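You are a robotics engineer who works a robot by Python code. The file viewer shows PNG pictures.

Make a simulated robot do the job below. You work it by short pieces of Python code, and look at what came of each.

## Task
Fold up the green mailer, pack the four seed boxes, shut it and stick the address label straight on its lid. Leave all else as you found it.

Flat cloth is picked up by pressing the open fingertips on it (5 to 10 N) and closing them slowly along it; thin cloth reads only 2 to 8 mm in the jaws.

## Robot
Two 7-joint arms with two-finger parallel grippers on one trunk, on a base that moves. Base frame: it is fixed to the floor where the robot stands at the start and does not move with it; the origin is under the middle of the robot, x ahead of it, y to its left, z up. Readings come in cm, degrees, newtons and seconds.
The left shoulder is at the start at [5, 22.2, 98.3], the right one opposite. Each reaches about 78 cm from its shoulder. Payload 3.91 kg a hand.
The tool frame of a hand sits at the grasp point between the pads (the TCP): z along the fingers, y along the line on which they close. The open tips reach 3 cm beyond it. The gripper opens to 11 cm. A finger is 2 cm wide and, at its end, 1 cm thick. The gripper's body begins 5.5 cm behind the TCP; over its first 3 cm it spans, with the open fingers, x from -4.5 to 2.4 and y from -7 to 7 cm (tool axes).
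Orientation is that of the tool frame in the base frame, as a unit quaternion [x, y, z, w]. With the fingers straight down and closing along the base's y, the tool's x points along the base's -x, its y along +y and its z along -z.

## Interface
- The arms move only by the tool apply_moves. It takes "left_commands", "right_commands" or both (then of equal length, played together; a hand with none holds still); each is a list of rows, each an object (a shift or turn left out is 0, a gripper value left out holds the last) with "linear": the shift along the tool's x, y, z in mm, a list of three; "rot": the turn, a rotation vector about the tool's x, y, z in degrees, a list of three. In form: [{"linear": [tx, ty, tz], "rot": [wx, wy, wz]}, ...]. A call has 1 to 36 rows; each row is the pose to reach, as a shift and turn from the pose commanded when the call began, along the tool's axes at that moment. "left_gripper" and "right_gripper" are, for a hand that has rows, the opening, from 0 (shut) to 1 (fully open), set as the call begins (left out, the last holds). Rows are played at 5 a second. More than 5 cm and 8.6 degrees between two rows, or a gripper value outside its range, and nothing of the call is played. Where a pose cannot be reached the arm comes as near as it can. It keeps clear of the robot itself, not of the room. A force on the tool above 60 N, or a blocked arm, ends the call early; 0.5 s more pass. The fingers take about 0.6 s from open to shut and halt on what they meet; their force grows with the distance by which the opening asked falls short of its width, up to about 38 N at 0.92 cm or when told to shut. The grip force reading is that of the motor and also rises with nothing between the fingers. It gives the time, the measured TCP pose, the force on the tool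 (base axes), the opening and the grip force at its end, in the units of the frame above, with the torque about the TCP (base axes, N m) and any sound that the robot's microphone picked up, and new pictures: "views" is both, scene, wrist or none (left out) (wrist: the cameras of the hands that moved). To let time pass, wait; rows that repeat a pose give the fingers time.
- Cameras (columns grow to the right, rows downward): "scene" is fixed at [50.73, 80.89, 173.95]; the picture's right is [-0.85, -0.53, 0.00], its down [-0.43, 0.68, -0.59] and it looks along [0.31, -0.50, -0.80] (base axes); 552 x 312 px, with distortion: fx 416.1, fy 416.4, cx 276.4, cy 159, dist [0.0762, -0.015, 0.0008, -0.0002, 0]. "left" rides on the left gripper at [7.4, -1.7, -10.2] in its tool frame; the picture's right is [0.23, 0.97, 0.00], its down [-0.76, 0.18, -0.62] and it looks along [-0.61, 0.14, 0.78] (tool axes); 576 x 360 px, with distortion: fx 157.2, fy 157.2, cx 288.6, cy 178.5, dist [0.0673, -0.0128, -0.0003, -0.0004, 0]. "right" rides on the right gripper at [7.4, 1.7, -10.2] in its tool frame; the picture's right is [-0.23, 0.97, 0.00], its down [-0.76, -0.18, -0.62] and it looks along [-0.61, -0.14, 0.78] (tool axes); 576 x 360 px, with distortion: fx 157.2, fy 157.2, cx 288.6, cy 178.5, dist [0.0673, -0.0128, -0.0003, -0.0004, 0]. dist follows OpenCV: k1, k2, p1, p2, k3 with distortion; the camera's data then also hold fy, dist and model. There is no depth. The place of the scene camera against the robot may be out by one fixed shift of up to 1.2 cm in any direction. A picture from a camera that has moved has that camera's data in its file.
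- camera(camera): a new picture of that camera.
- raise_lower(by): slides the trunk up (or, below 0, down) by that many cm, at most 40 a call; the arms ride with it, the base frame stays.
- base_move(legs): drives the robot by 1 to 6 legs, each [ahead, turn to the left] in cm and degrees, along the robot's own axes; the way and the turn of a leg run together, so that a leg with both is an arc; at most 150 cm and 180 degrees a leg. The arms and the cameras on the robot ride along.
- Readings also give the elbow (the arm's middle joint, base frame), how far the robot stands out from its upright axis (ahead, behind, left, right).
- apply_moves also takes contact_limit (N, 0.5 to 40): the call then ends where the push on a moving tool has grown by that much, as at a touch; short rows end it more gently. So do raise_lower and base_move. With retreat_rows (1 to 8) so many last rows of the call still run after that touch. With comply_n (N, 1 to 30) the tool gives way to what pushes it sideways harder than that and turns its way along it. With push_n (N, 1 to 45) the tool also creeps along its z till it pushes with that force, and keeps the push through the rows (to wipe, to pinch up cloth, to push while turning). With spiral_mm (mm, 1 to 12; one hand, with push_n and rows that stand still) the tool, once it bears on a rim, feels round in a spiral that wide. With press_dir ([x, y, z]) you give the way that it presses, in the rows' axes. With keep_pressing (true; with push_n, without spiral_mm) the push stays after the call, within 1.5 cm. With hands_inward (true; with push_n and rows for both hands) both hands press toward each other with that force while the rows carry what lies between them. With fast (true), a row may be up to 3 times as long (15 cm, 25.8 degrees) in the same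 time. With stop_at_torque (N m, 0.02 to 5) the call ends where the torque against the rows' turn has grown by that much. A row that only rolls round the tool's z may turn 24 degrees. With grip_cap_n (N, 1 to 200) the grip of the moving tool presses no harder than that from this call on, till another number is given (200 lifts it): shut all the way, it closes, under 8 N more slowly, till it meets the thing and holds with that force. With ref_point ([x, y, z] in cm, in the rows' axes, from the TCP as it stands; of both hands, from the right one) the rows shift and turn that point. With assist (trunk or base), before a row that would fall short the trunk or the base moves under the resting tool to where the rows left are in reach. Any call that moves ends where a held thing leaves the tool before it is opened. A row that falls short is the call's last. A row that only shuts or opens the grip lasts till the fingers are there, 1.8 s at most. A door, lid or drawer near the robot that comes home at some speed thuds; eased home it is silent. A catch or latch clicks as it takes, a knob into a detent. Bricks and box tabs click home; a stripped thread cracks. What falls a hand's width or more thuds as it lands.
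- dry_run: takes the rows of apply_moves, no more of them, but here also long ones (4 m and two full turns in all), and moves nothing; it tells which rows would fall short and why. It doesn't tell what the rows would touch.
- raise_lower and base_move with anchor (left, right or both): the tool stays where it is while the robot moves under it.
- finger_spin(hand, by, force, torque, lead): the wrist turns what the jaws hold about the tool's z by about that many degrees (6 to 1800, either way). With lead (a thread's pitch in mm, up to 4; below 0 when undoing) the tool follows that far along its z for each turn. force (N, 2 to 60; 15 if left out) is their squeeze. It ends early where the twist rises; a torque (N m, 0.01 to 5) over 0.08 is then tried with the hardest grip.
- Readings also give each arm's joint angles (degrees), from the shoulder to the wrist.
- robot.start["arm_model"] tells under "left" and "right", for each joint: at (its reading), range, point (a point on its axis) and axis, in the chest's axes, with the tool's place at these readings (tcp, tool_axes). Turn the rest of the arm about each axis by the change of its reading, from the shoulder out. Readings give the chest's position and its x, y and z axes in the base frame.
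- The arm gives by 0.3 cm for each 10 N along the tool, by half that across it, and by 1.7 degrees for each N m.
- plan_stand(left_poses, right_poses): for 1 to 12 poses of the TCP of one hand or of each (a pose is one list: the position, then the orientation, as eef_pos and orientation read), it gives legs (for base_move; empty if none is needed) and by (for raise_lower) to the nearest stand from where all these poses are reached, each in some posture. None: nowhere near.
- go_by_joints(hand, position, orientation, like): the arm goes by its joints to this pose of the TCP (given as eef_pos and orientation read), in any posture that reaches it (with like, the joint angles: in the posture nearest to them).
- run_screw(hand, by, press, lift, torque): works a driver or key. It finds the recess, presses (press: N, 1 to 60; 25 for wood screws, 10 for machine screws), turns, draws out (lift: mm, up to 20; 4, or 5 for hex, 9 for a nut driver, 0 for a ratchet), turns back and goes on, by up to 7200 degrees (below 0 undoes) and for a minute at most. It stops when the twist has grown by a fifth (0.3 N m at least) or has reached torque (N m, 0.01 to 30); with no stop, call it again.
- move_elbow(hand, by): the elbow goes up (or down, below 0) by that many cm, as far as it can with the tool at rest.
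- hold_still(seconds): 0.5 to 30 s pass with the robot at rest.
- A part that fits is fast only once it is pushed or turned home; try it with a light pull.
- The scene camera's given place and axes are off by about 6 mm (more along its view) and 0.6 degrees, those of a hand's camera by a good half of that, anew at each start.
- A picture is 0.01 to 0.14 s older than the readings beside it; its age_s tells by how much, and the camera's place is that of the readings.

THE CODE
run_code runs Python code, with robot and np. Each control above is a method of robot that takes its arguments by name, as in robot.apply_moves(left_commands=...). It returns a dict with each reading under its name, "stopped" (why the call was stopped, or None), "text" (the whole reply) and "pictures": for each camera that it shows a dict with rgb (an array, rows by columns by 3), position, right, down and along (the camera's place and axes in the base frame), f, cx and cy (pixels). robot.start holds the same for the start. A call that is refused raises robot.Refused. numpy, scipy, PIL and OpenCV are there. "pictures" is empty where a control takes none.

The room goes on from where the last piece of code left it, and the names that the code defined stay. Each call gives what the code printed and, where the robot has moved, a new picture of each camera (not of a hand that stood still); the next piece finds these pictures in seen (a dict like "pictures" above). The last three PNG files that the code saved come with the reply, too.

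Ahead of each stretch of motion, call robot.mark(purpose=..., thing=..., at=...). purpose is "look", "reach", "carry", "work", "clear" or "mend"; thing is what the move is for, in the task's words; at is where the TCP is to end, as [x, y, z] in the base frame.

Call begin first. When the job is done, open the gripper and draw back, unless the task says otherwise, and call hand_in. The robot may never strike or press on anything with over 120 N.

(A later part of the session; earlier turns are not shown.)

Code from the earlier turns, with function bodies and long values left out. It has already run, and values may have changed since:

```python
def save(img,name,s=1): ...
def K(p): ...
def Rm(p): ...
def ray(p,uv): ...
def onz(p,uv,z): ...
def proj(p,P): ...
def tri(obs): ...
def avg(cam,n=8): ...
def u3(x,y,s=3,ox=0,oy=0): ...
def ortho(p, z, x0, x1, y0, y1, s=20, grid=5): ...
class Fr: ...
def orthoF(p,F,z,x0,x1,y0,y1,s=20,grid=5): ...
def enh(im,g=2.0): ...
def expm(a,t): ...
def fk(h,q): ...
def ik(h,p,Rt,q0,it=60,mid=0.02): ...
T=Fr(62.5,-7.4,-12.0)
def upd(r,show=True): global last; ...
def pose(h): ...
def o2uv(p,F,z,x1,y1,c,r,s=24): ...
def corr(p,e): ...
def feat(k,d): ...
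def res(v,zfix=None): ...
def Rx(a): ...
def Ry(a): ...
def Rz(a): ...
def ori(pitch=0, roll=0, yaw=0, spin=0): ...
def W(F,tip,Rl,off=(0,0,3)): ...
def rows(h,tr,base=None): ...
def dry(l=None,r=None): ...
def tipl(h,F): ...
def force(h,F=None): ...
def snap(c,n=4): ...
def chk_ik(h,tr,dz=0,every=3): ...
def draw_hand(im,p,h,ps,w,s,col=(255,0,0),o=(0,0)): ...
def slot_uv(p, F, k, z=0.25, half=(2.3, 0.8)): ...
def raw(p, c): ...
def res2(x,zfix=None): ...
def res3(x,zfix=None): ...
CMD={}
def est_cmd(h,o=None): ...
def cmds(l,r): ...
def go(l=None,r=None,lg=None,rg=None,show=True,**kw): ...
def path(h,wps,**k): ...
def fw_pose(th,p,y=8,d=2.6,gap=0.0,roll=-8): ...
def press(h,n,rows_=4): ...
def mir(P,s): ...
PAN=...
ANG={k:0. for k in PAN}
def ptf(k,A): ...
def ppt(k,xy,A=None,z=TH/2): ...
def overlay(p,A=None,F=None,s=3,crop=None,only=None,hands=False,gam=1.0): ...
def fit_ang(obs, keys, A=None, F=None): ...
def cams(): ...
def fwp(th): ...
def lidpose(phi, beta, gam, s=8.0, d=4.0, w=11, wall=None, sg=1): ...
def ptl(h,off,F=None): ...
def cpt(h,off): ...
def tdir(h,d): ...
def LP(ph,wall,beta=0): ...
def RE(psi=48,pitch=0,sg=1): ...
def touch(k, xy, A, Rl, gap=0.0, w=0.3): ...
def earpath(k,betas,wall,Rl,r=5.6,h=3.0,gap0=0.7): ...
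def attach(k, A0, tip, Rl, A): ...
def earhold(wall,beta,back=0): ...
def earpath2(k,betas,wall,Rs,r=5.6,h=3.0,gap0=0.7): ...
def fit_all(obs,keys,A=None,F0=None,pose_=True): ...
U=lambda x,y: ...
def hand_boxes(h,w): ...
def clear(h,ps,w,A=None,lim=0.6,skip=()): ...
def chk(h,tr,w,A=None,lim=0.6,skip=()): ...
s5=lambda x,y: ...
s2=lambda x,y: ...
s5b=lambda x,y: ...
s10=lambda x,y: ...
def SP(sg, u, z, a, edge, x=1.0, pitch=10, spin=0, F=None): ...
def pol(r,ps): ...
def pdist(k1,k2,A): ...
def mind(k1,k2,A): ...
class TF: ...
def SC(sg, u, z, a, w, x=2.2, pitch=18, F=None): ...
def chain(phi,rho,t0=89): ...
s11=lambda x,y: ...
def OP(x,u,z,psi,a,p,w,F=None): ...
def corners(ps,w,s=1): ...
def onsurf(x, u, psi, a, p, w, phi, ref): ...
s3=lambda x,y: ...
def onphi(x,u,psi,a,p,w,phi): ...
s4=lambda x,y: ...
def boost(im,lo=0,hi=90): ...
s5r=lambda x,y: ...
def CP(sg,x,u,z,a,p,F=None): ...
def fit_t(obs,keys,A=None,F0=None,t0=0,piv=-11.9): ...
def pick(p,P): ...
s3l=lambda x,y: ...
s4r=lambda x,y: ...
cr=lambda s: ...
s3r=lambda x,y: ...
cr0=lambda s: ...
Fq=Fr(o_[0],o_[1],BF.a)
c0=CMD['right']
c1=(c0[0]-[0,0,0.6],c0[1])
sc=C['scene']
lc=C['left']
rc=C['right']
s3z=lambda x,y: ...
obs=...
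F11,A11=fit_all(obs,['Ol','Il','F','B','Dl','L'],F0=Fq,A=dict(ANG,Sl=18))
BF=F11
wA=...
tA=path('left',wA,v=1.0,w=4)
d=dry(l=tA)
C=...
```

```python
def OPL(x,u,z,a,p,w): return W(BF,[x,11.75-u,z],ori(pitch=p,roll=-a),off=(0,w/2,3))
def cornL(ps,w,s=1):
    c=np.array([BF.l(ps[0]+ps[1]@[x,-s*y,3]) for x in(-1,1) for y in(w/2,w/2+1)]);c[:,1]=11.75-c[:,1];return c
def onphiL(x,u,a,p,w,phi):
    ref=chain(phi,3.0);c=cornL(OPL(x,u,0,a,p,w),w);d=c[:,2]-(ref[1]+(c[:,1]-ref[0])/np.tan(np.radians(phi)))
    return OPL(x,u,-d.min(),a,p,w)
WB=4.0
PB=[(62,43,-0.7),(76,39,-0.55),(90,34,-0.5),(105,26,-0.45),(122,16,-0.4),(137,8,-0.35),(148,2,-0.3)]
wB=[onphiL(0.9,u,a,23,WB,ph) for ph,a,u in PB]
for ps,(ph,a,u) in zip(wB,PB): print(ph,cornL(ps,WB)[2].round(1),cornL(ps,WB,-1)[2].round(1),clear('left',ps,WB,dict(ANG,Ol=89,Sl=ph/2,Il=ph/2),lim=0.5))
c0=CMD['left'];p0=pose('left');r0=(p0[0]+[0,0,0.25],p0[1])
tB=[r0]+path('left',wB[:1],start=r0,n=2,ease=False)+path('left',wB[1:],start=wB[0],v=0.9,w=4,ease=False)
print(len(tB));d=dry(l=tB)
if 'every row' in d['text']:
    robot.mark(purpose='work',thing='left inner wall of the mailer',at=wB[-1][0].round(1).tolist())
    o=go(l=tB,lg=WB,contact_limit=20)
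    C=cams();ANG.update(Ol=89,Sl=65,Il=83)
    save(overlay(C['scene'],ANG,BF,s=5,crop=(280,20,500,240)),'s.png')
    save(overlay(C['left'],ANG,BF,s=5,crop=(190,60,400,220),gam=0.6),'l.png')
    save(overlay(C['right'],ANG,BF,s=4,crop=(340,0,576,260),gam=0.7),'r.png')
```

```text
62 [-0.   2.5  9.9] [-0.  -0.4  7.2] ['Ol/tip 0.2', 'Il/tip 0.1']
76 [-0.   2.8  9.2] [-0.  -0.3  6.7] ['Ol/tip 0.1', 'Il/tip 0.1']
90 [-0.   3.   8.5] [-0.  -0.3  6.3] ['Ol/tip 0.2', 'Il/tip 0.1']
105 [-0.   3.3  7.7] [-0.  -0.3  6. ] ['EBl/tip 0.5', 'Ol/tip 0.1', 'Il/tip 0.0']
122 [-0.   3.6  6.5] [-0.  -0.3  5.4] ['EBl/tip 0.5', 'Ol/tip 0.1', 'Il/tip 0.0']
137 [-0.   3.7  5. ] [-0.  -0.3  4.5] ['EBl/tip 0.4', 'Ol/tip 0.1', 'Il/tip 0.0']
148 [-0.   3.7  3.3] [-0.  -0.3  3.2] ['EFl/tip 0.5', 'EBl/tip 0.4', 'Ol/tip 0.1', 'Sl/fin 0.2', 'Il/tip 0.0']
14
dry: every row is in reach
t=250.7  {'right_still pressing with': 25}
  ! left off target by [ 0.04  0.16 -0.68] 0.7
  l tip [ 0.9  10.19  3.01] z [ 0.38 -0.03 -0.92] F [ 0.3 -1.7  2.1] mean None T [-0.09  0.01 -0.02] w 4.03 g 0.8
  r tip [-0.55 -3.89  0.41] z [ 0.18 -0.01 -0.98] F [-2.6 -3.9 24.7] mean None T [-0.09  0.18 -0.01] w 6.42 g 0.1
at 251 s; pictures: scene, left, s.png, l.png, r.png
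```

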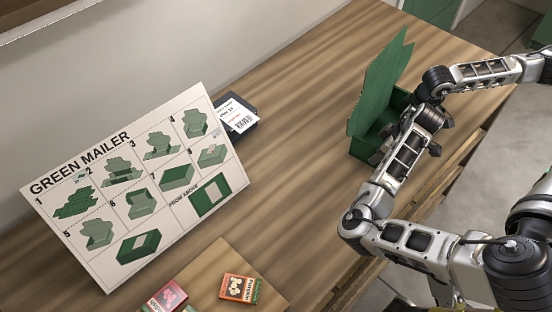

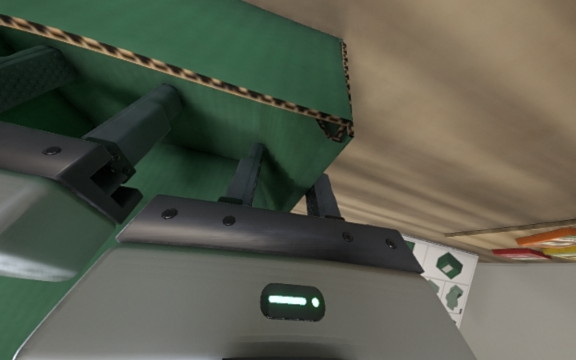

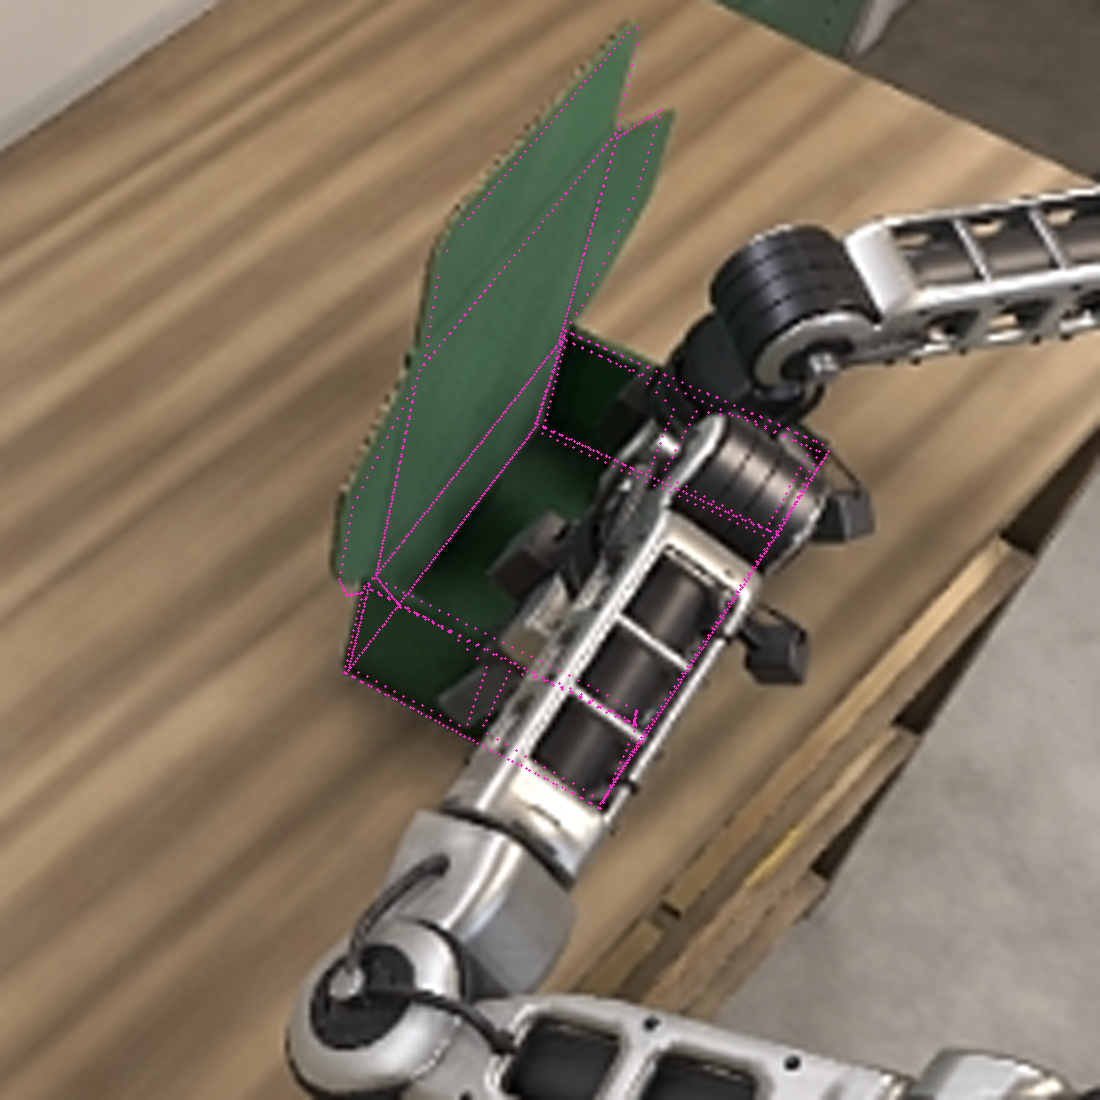

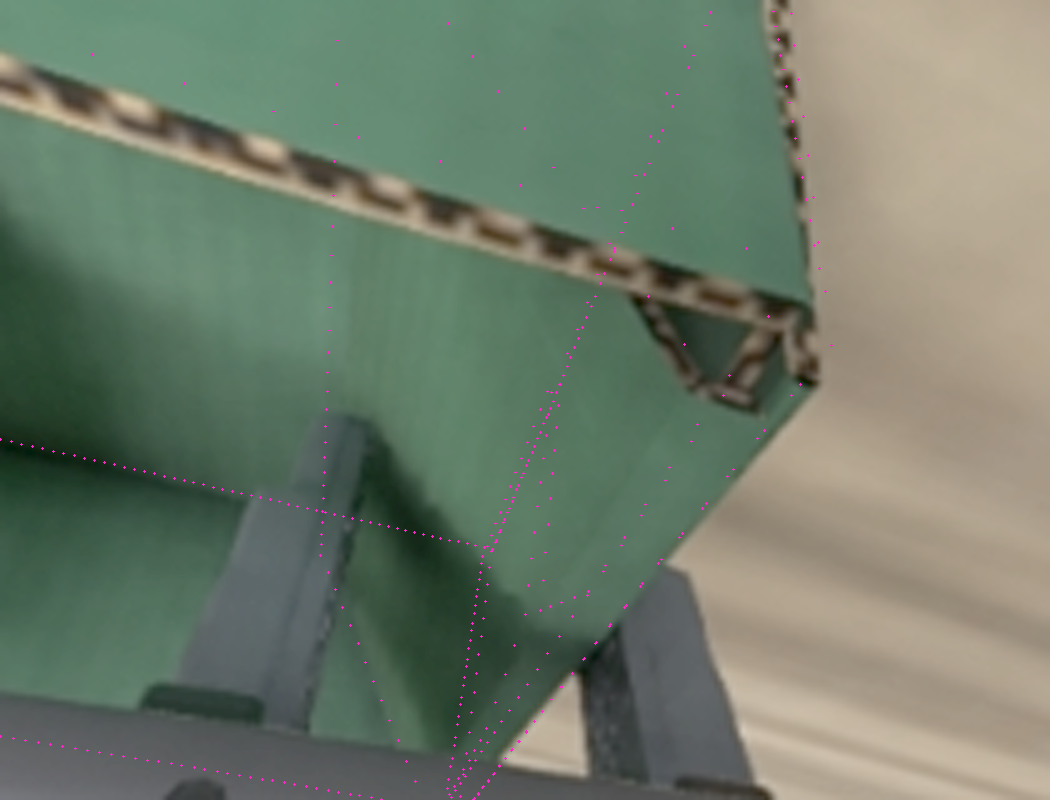

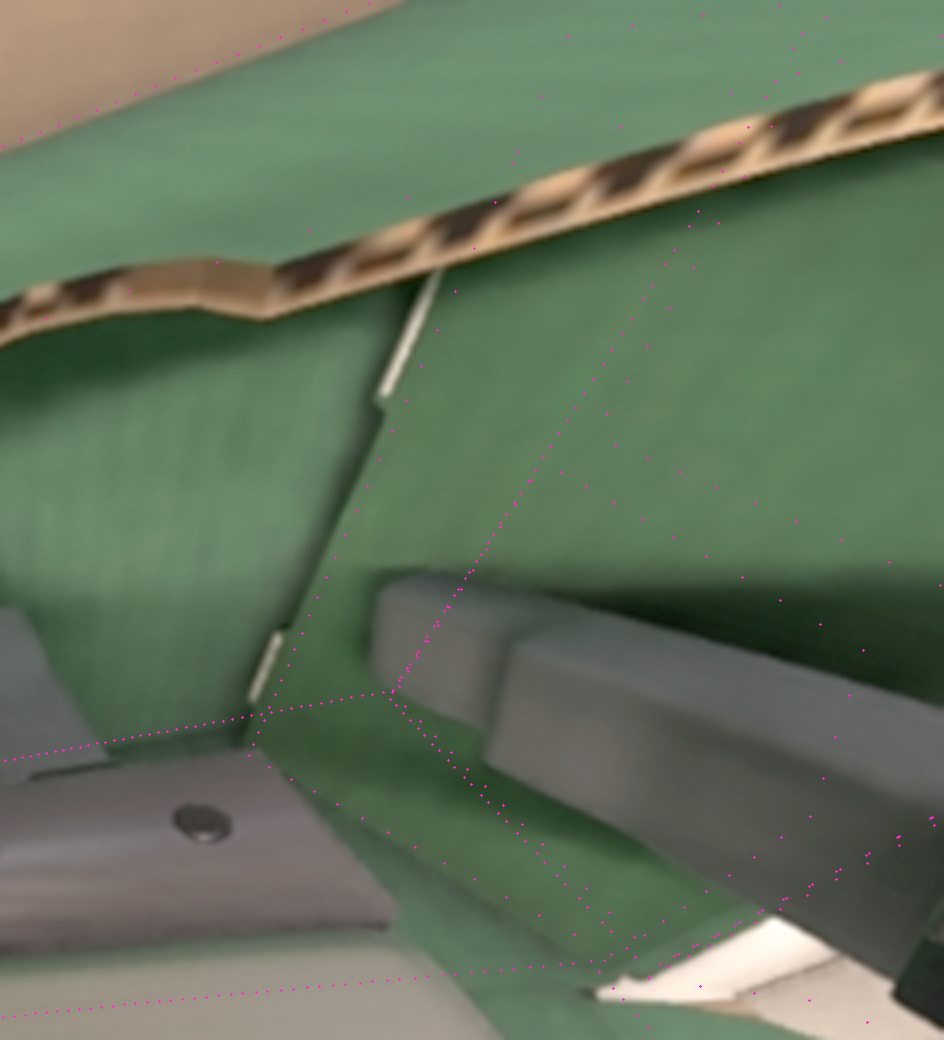

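```python
r1=CP(1,0.9,0.12,2.3,-2,23.5)
robot.mark(purpose='work',thing='left inner wall of the mailer (tabs into slots)',at=r1[0].round(1).tolist())
o=go(l=path('left',[r1],n=6)+[r1]*3,lg=0,grip_cap_n=15)
C=cams();ANG.update(Ol=90,Sl=90,Il=90)
save(overlay(C['left'],ANG,BF,s=5,crop=(190,60,400,220),gam=0.6),'l.png')
save(overlay(C['right'],ANG,BF,s=4,crop=(340,0,576,260),gam=0.7),'r.png')
```

```text
t=252.7  {'right_still pressing with': 25}
  ! left off target by [ 0.06 -0.56  0.24] 2.3
  l tip [ 0.94 10.75  2.9 ] z [ 0.41 -0.01 -0.91] F [  0.8 -14.6  13.4] mean [  1.8  -13.71  13.27] T [-0.91 -0.01 -0.09] w 2.49 g 12.3
  r tip [-0.55 -3.81  0.46] z [ 0.18 -0.   -0.98] F [-1.4  1.2 23.6] mean [-1.74 -0.17 23.94] T [-0.16  0.18  0.03] w 6.46 g 0.0
at 253 s; pictures: scene, left, l.png, r.png
```

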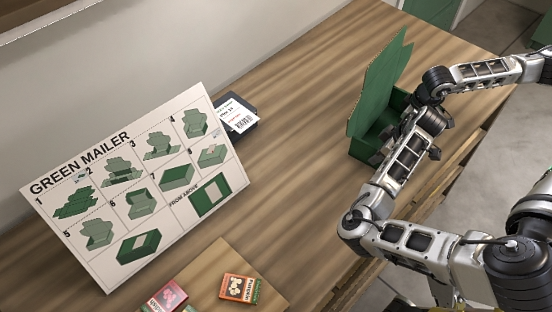

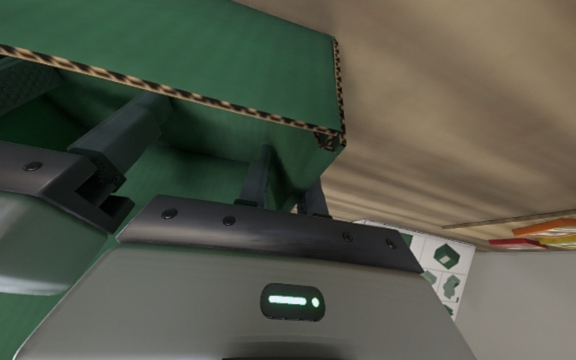

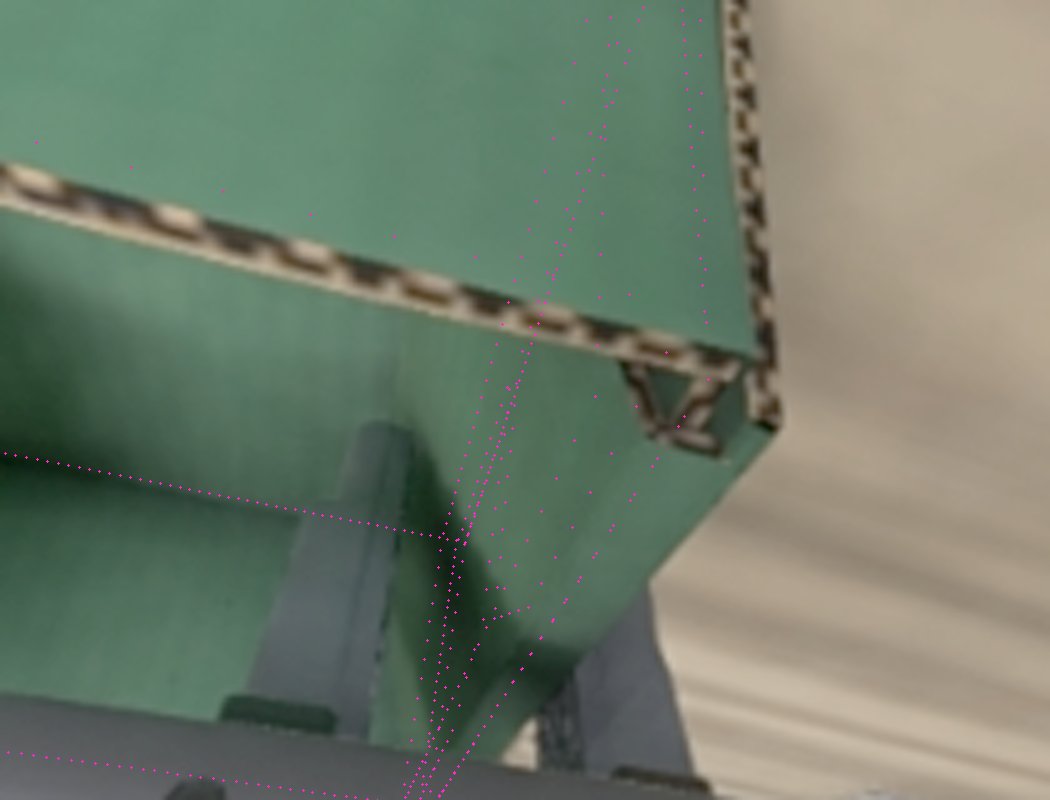

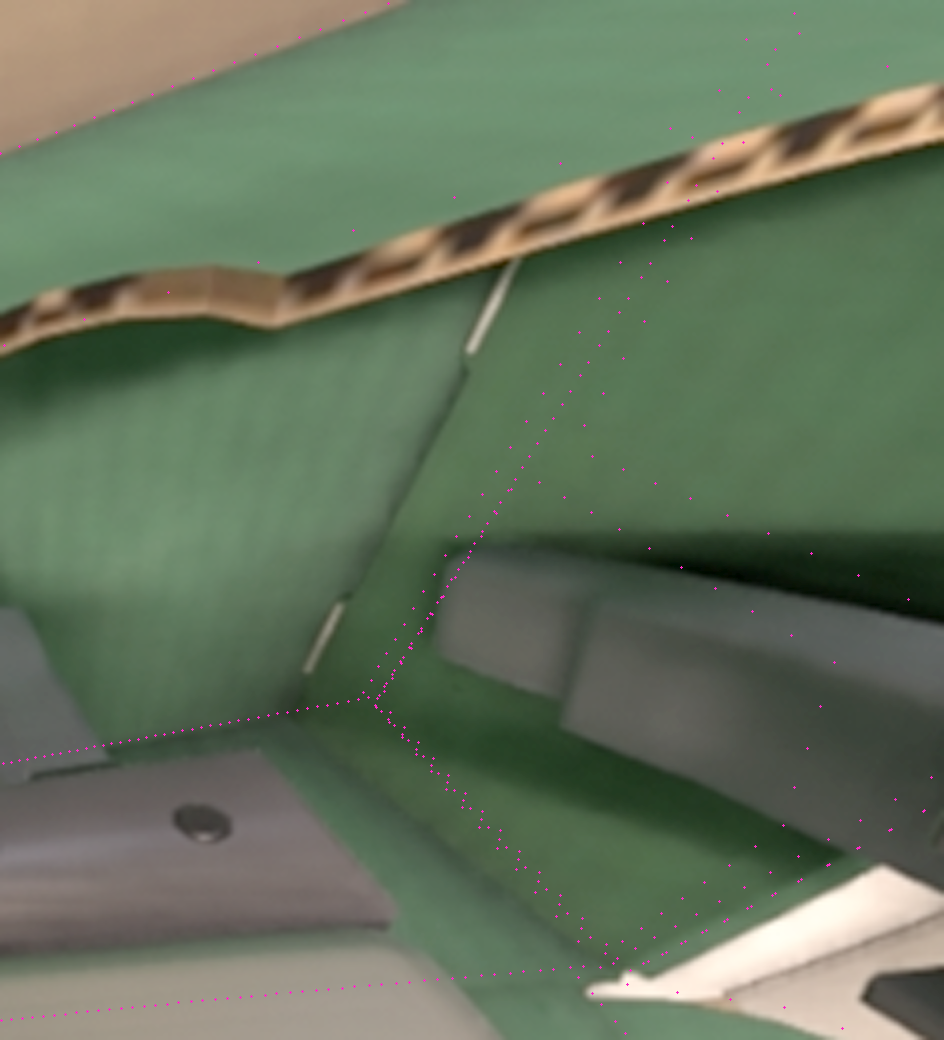

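```python
wp=[CP(1,0.9,0.85,3.0,0,23.5),CP(1,0.9,0.55,3.5,-1,23.5),CP(1,0.9,0.2,3.9,-2,23.5)]
tr=path('left',wp[:1],n=2,ease=False)+path('left',wp[1:],start=wp[0],n=5,ease=False)
robot.mark(purpose='work',thing='left inner wall of the mailer (tabs into slots)',at=wp[-1][0].round(1).tolist())
o=go(l=tr+[tr[-1]]*2,lg=0,grip_cap_n=30)
C=cams()
save(overlay(C['left'],ANG,BF,s=5,crop=(190,60,400,220),gam=0.6),'l.png')
save(overlay(C['right'],ANG,BF,s=4,crop=(340,0,576,260),gam=0.7),'r.png')
```

```text
t=254.9  {'right_still pressing with': 25}
  l tip [ 0.88 11.56  3.27] z [ 0.4   0.01 -0.92] F [-0.3 -5.9 -8.3] mean [ 0.27 -6.28 -8.32] T [-0.58 -0.14 -0.21] w 0.89 g 27.0
  r tip [-0.57 -3.9   0.47] z [ 0.18 -0.   -0.98] F [-2.4 -1.2 25.9] mean [-2.96 -0.62 25.04] T [0.04 0.18 0.06] w 6.46 g 0.1
at 255 s; pictures: scene, left, l.png, r.png
```

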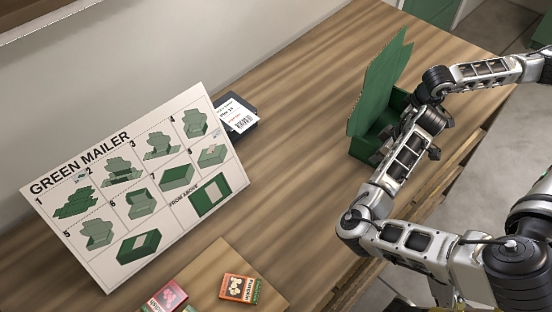

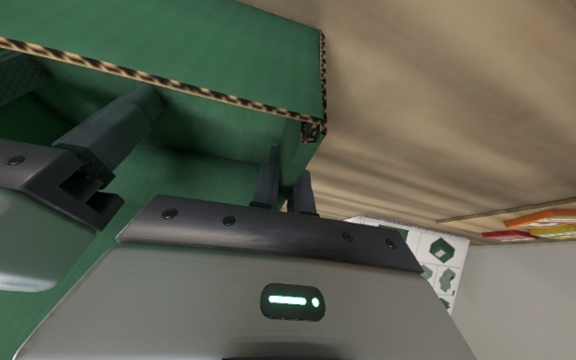

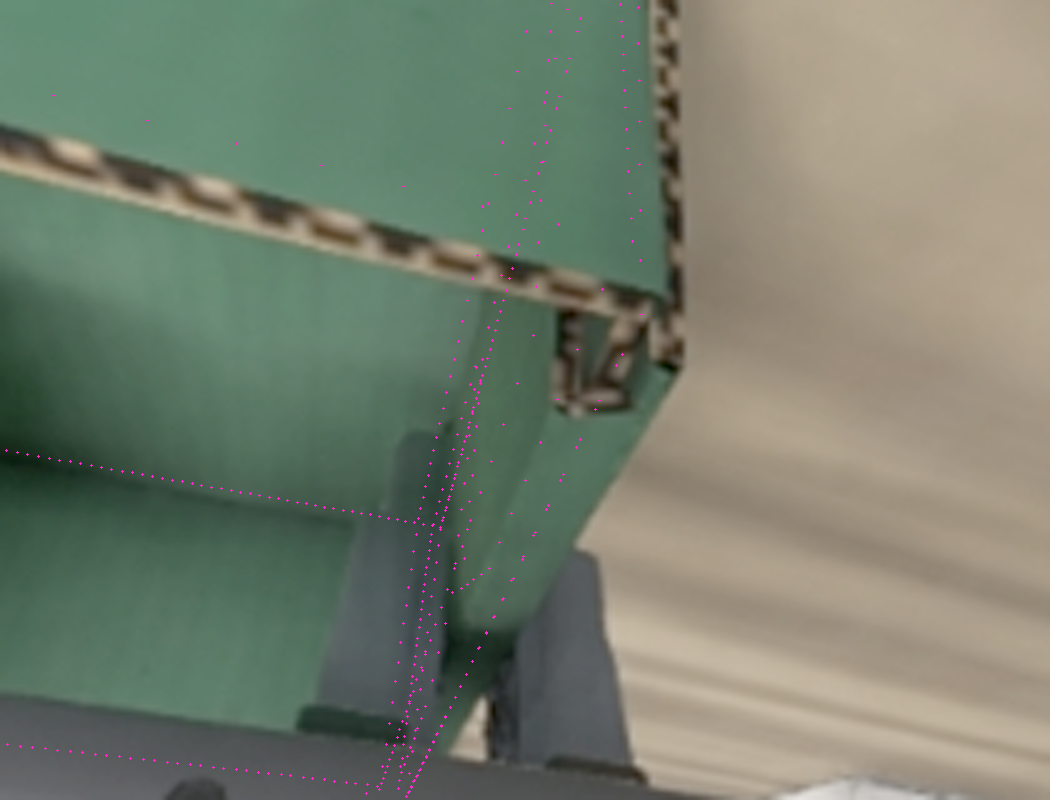

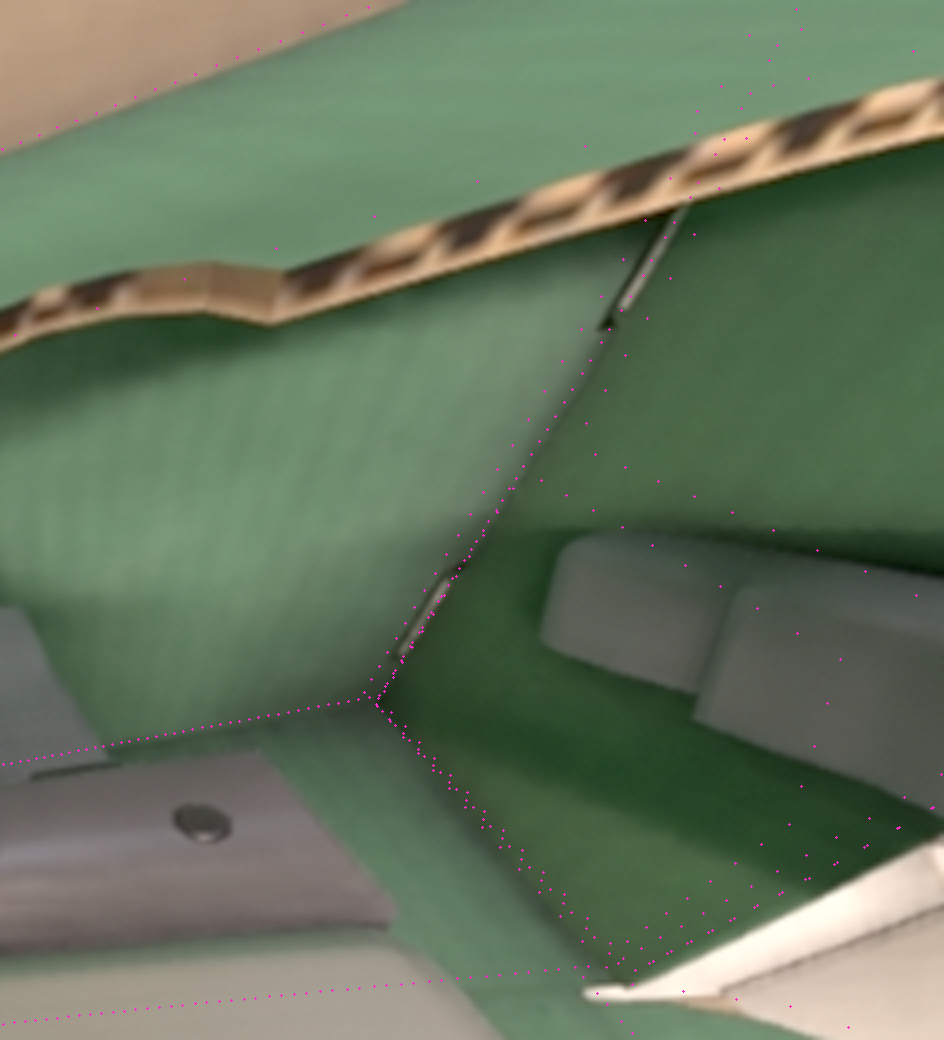

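```python
r1=CP(1,0.9,0.15,1.6,-2,23.5)
robot.mark(purpose='work',thing='left inner wall of the mailer (tabs into slots)',at=(r1[0]-[0,0,0.7]).round(1).tolist())
o=go(l=path('left',[r1],n=4),lg=0,grip_cap_n=9)
if 'heard' not in o:
    o=go(l=[CMD['left']]*8,push_n=40,press_dir=tdir('left',[0,0,-1]))
C=cams()
save(overlay(C['left'],ANG,BF,s=5,crop=(190,60,400,220),gam=0.6),'l.png')
save(overlay(C['right'],ANG,BF,s=4,crop=(340,0,576,260),gam=0.7),'r.png')
```

```text
t=256.2  {'right_still pressing with': 25, 'heard': 'click, click'}
  l tip [ 0.91 11.73  2.12] z [ 0.4   0.01 -0.91] F [-0.7 -4.1 13. ] mean None T [-0.46  0.   -0.13] w 0.97 g 11.2
  r tip [-0.64 -3.77  0.5 ] z [ 0.18 -0.01 -0.98] F [-1.3 -0.2 26.1] mean None T [-0.14  0.2   0.07] w 6.46 g 0.0
at 256 s; pictures: scene, left, l.png, r.png
```

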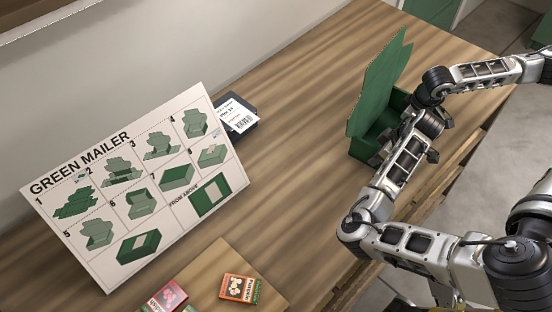

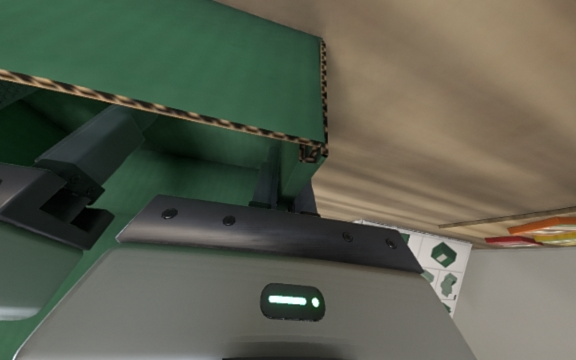

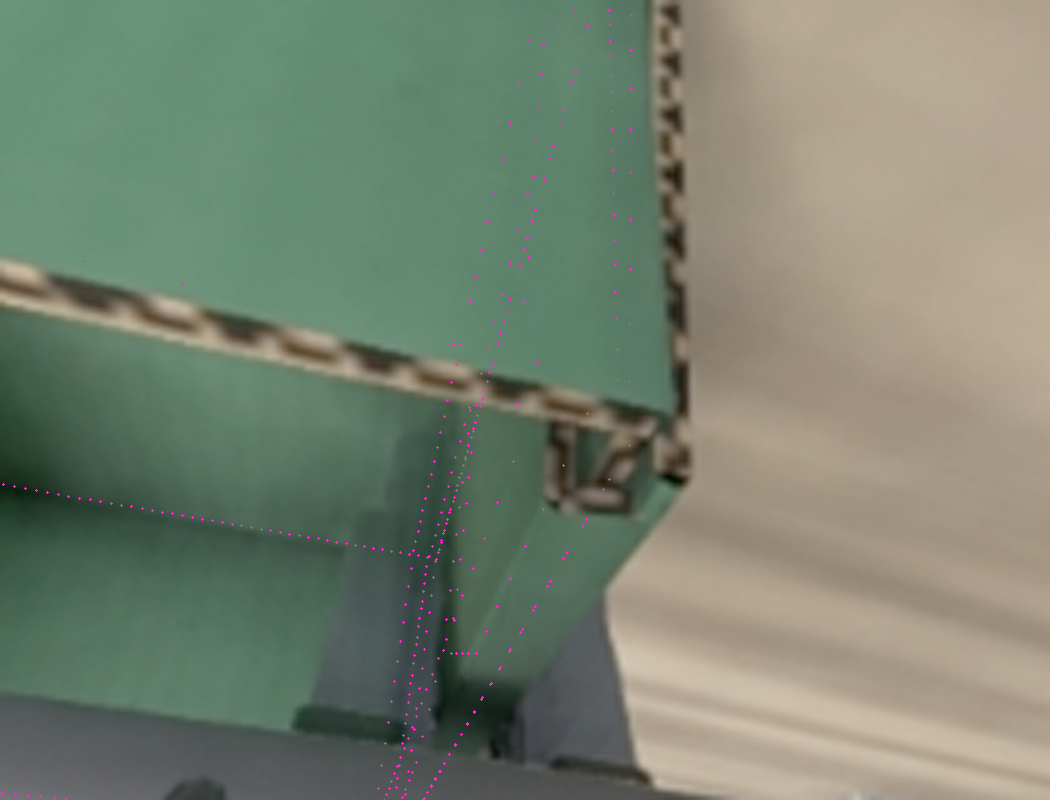

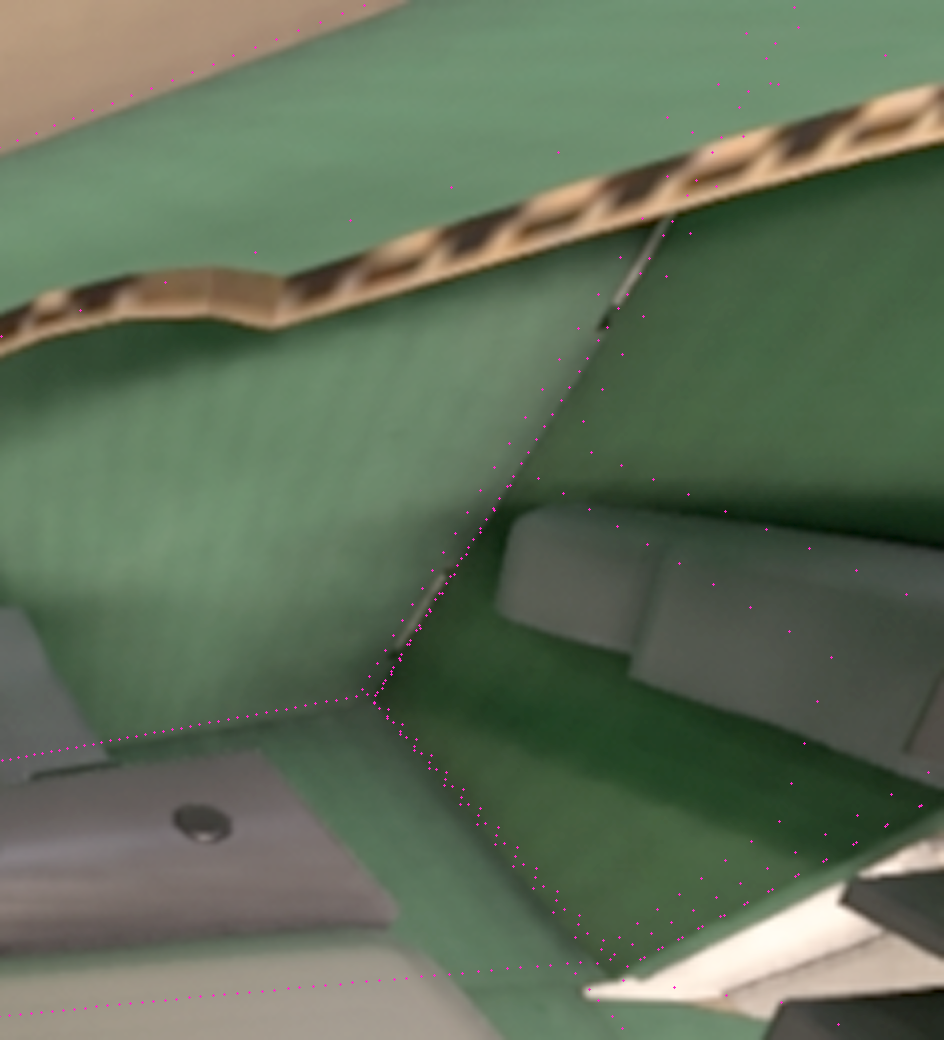

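```python
c0=CMD['left'];c1=(c0[0]+BF.R@[0,-0.15,-0.4],c0[1])
o=go(l=[c1]*8,push_n=36,press_dir=tdir('left',[0,0,-1]))
C=cams()
save(overlay(C['left'],ANG,BF,s=5,crop=(190,60,400,220),gam=0.6),'l.png')
save(overlay(C['right'],ANG,BF,s=4,crop=(340,0,576,260),gam=0.7),'r.png')
save(enh(C['scene']['rgb'][225:312,110:300],1.0),'s.png',6)
```

```text
t=257.9  {'right_still pressing with': 25}
  l tip [ 0.87 11.61  0.81] z [ 0.39  0.01 -0.92] F [-2.2  6.2 35.3] mean [-1.24  4.7  29.46] T [-0.48  0.96 -0.27] w 0.96 g 10.0
  r tip [-0.64 -3.78  0.5 ] z [ 0.18 -0.01 -0.98] F [ 0.2 -1.4 24.1] mean [-0.82 -1.49 24.07] T [-0.1   0.11  0.05] w 6.46 g 0.0
at 258 s; pictures: scene, left, l.png, r.png, s.png
```

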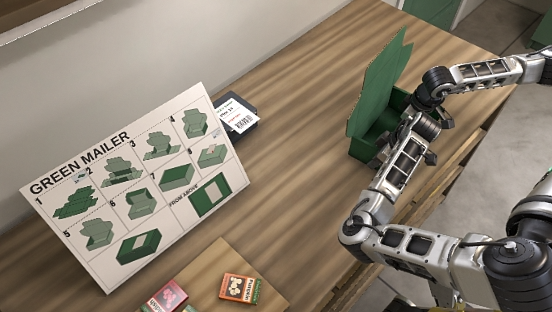

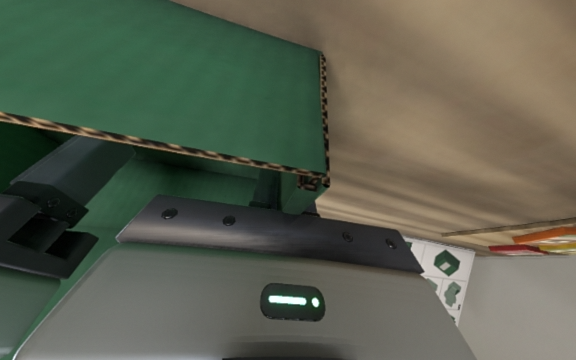

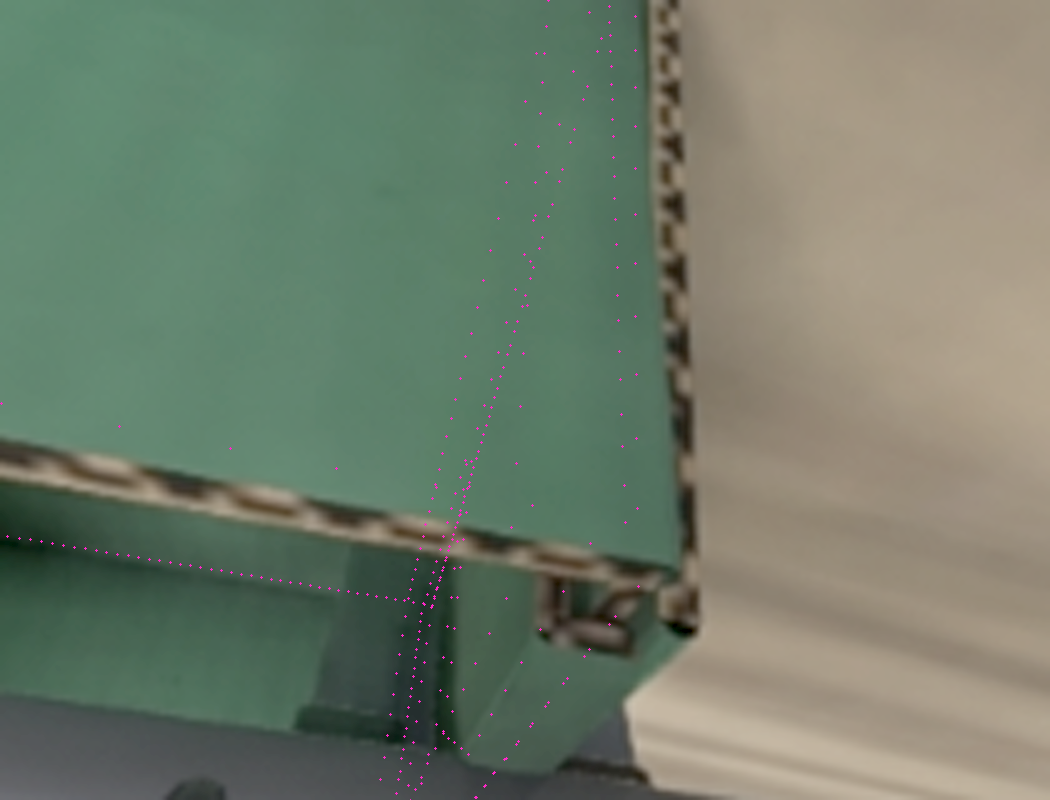

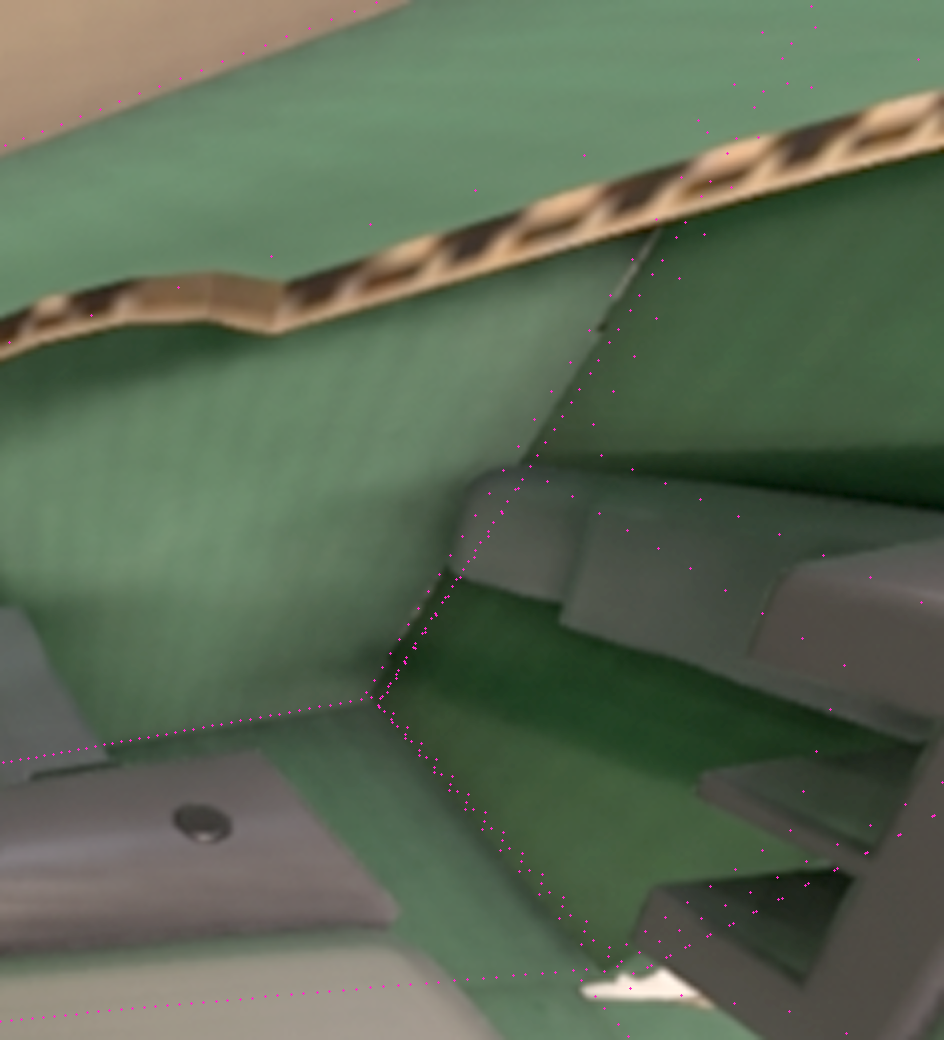

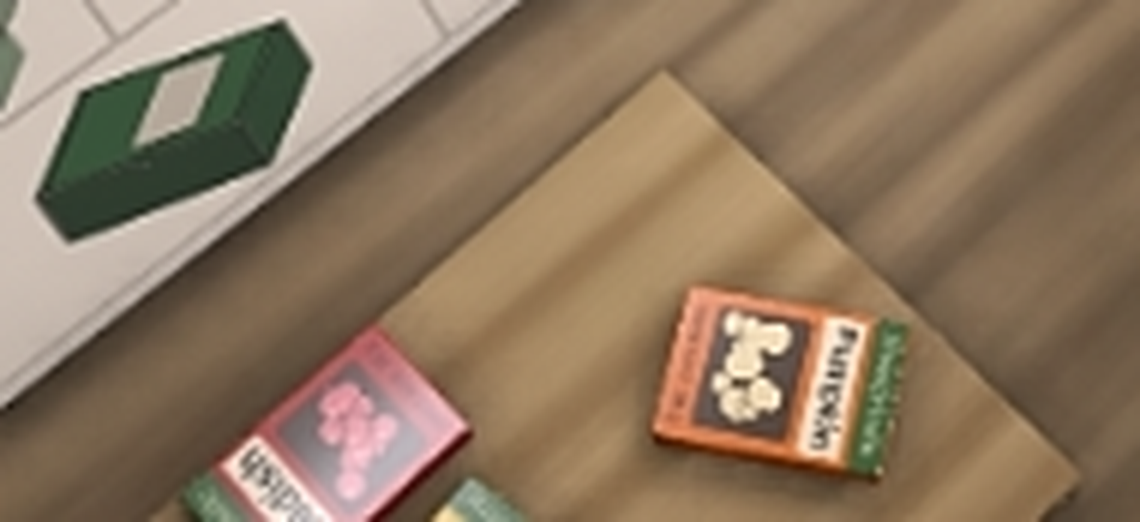

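```python
print(PAN); print(ANG); print(vars(BF)); print(vars(T))
P=cams()
save(P['scene']['rgb'],'a.png',2);save(P['left']['rgb'],'b.png',2);save(P['right']['rgb'],'c.png',2)
```

```text
{'base': (None, None, None, [(-7.68, -11.75), (7.68, -11.75), (7.68, 11.75), (-7.68, 11.75)]), 'F': ('base', (-7.68, 0), (0, 1), [(-7.68, -11.5), (-7.68, 11.5), (-15.36, 11.5), (-15.36, -11.5)]), 'B': ('base', (7.68, 0), (0, -1), [(7.68, -11.5), (7.68, 11.5), (15.3, 11.5), (15.3, -11.5)]), 'L': ('B', (15.3, 0), (0, -1), [(15.3, -10.77), (15.3, 10.77), (30.36, 10.77), (30.36, -10.77)]), 'K': ('L', (30.36, 0), (0, -1), [(30.36, -10.3), (30.36, 10.3), (35.7, 10.3), (36.9, 9.8), (37.45, 8.5), (37.45, -8.5), (36.9, -9.8), (35.7, -10.3)]), 'EFl': ('F', (0, 11.5), (1, 0), [(-7.98, 11.5), (-7.98, 18.4), (-8.4, 18.8), (-13.6, 18.8), (-14.85, 16.3), (-15.1, 11.5)]), 'EBl': ('B', (0, 11.5), (1, 0), [(7.98, 11.5), (7.98, 18.4), (8.4, 18.8), (13.6, 18.8), (14.85, 16.3), (15.1, 11.5)]), 'Dl': ('L', (0, 10.77), (1, 0), [(15.5, 10.77), (16.4, 13.2), (18.6, 15.5), (22.0, 17.58), (27.3, 17.58), (29.8, 10.77)]), 'Ol': ('base', (0, 11.75), (1, 0), [(-7.8, 11.75), (7.8, 11.75), (7.8, 19.5), (-7.8, 19.5)]), 'Sl': ('Ol', (0, 19.5), (1, 0), [(-7.4, 19.5), (7.4, 19.5), (7.4, 20.2), (-7.4, 20.2)]), 'Il': ('Sl', (0, 20.2), (1, 0), [(-7.4, 20.2), (7.4, 20.2), (7.07, 27.73), (-7.07, 27.73)]), 'EFr': ('F', (0, -11.5), (-1, 0), [(-7.98, -11.5), (-7.98, -18.4), (-8.4, -18.8), (-13.6, -18.8), (-14.85, -16.3), (-15.1, -11.5)]), 'EBr': ('B', (0, -11.5), (-1, 0), [(7.98, -11.5), (7.98, -18.4), (8.4, -18.8), (13.6, -18.8), (14.85, -16.3), (15.1, -11.5)]), 'Dr': ('L', (0, -10.77), (-1, 0), [(15.5, -10.77), (16.4, -13.2), (18.6, -15.5), (22.0, -17.58), (27.3, -17.58), (29.8, -10.77)]), 'Or': ('base', (0, -11.75), (-1, 0), [(-7.8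, -11.75), (7.8, -11.75), (7.8, -19.5), (-7.8, -19.5)]), 'Sr': ('Or', (0, -19.5), (-1, 0), [(-7.4, -19.5), (7.4, -19.5), (7.4, -20.2), (-7.4, -20.2)]), 'Ir': ('Sr', (0, -20.2), (-1, 0), [(-7.4, -20.2), (7.4, -20.2), (7.07, -27.73), (-7.07, -27.73)])}
{'base': 0.0, 'F': np.float64(85.59931626127978), 'B': np.float64(90.09186470823846), 'L': np.float64(-1.4547401687058827), 'K': -2, 'EFl': 90, 'EBl': 90, 'Dl': np.float64(5.795912643842927), 'Ol': 90, 'Sl': 90, 'Il': 90, 'EFr': 90, 'EBr': 90, 'Dr': 0, 'Or': 90, 'Sr': 90, 'Ir': 90}
{'o': array([61.97, -1.3 , 80.  ]), 'a': np.float64(-3.467118494154354), 'R': array([[ 1.  ,  0.06,  0.  ],
       [-0.06,  1.  , -0.  ],
       [-0.  ,  0.  ,  1.  ]])}
{'o': array([62.5, -7.4, 80. ]), 'a': -12.0, 'R': array([[ 0.98,  0.21,  0.  ],
       [-0.21,  0.98, -0.  ],
       [-0.  ,  0.  ,  1.  ]])}
at 258 s; pictures: a.png, b.png, c.png
```

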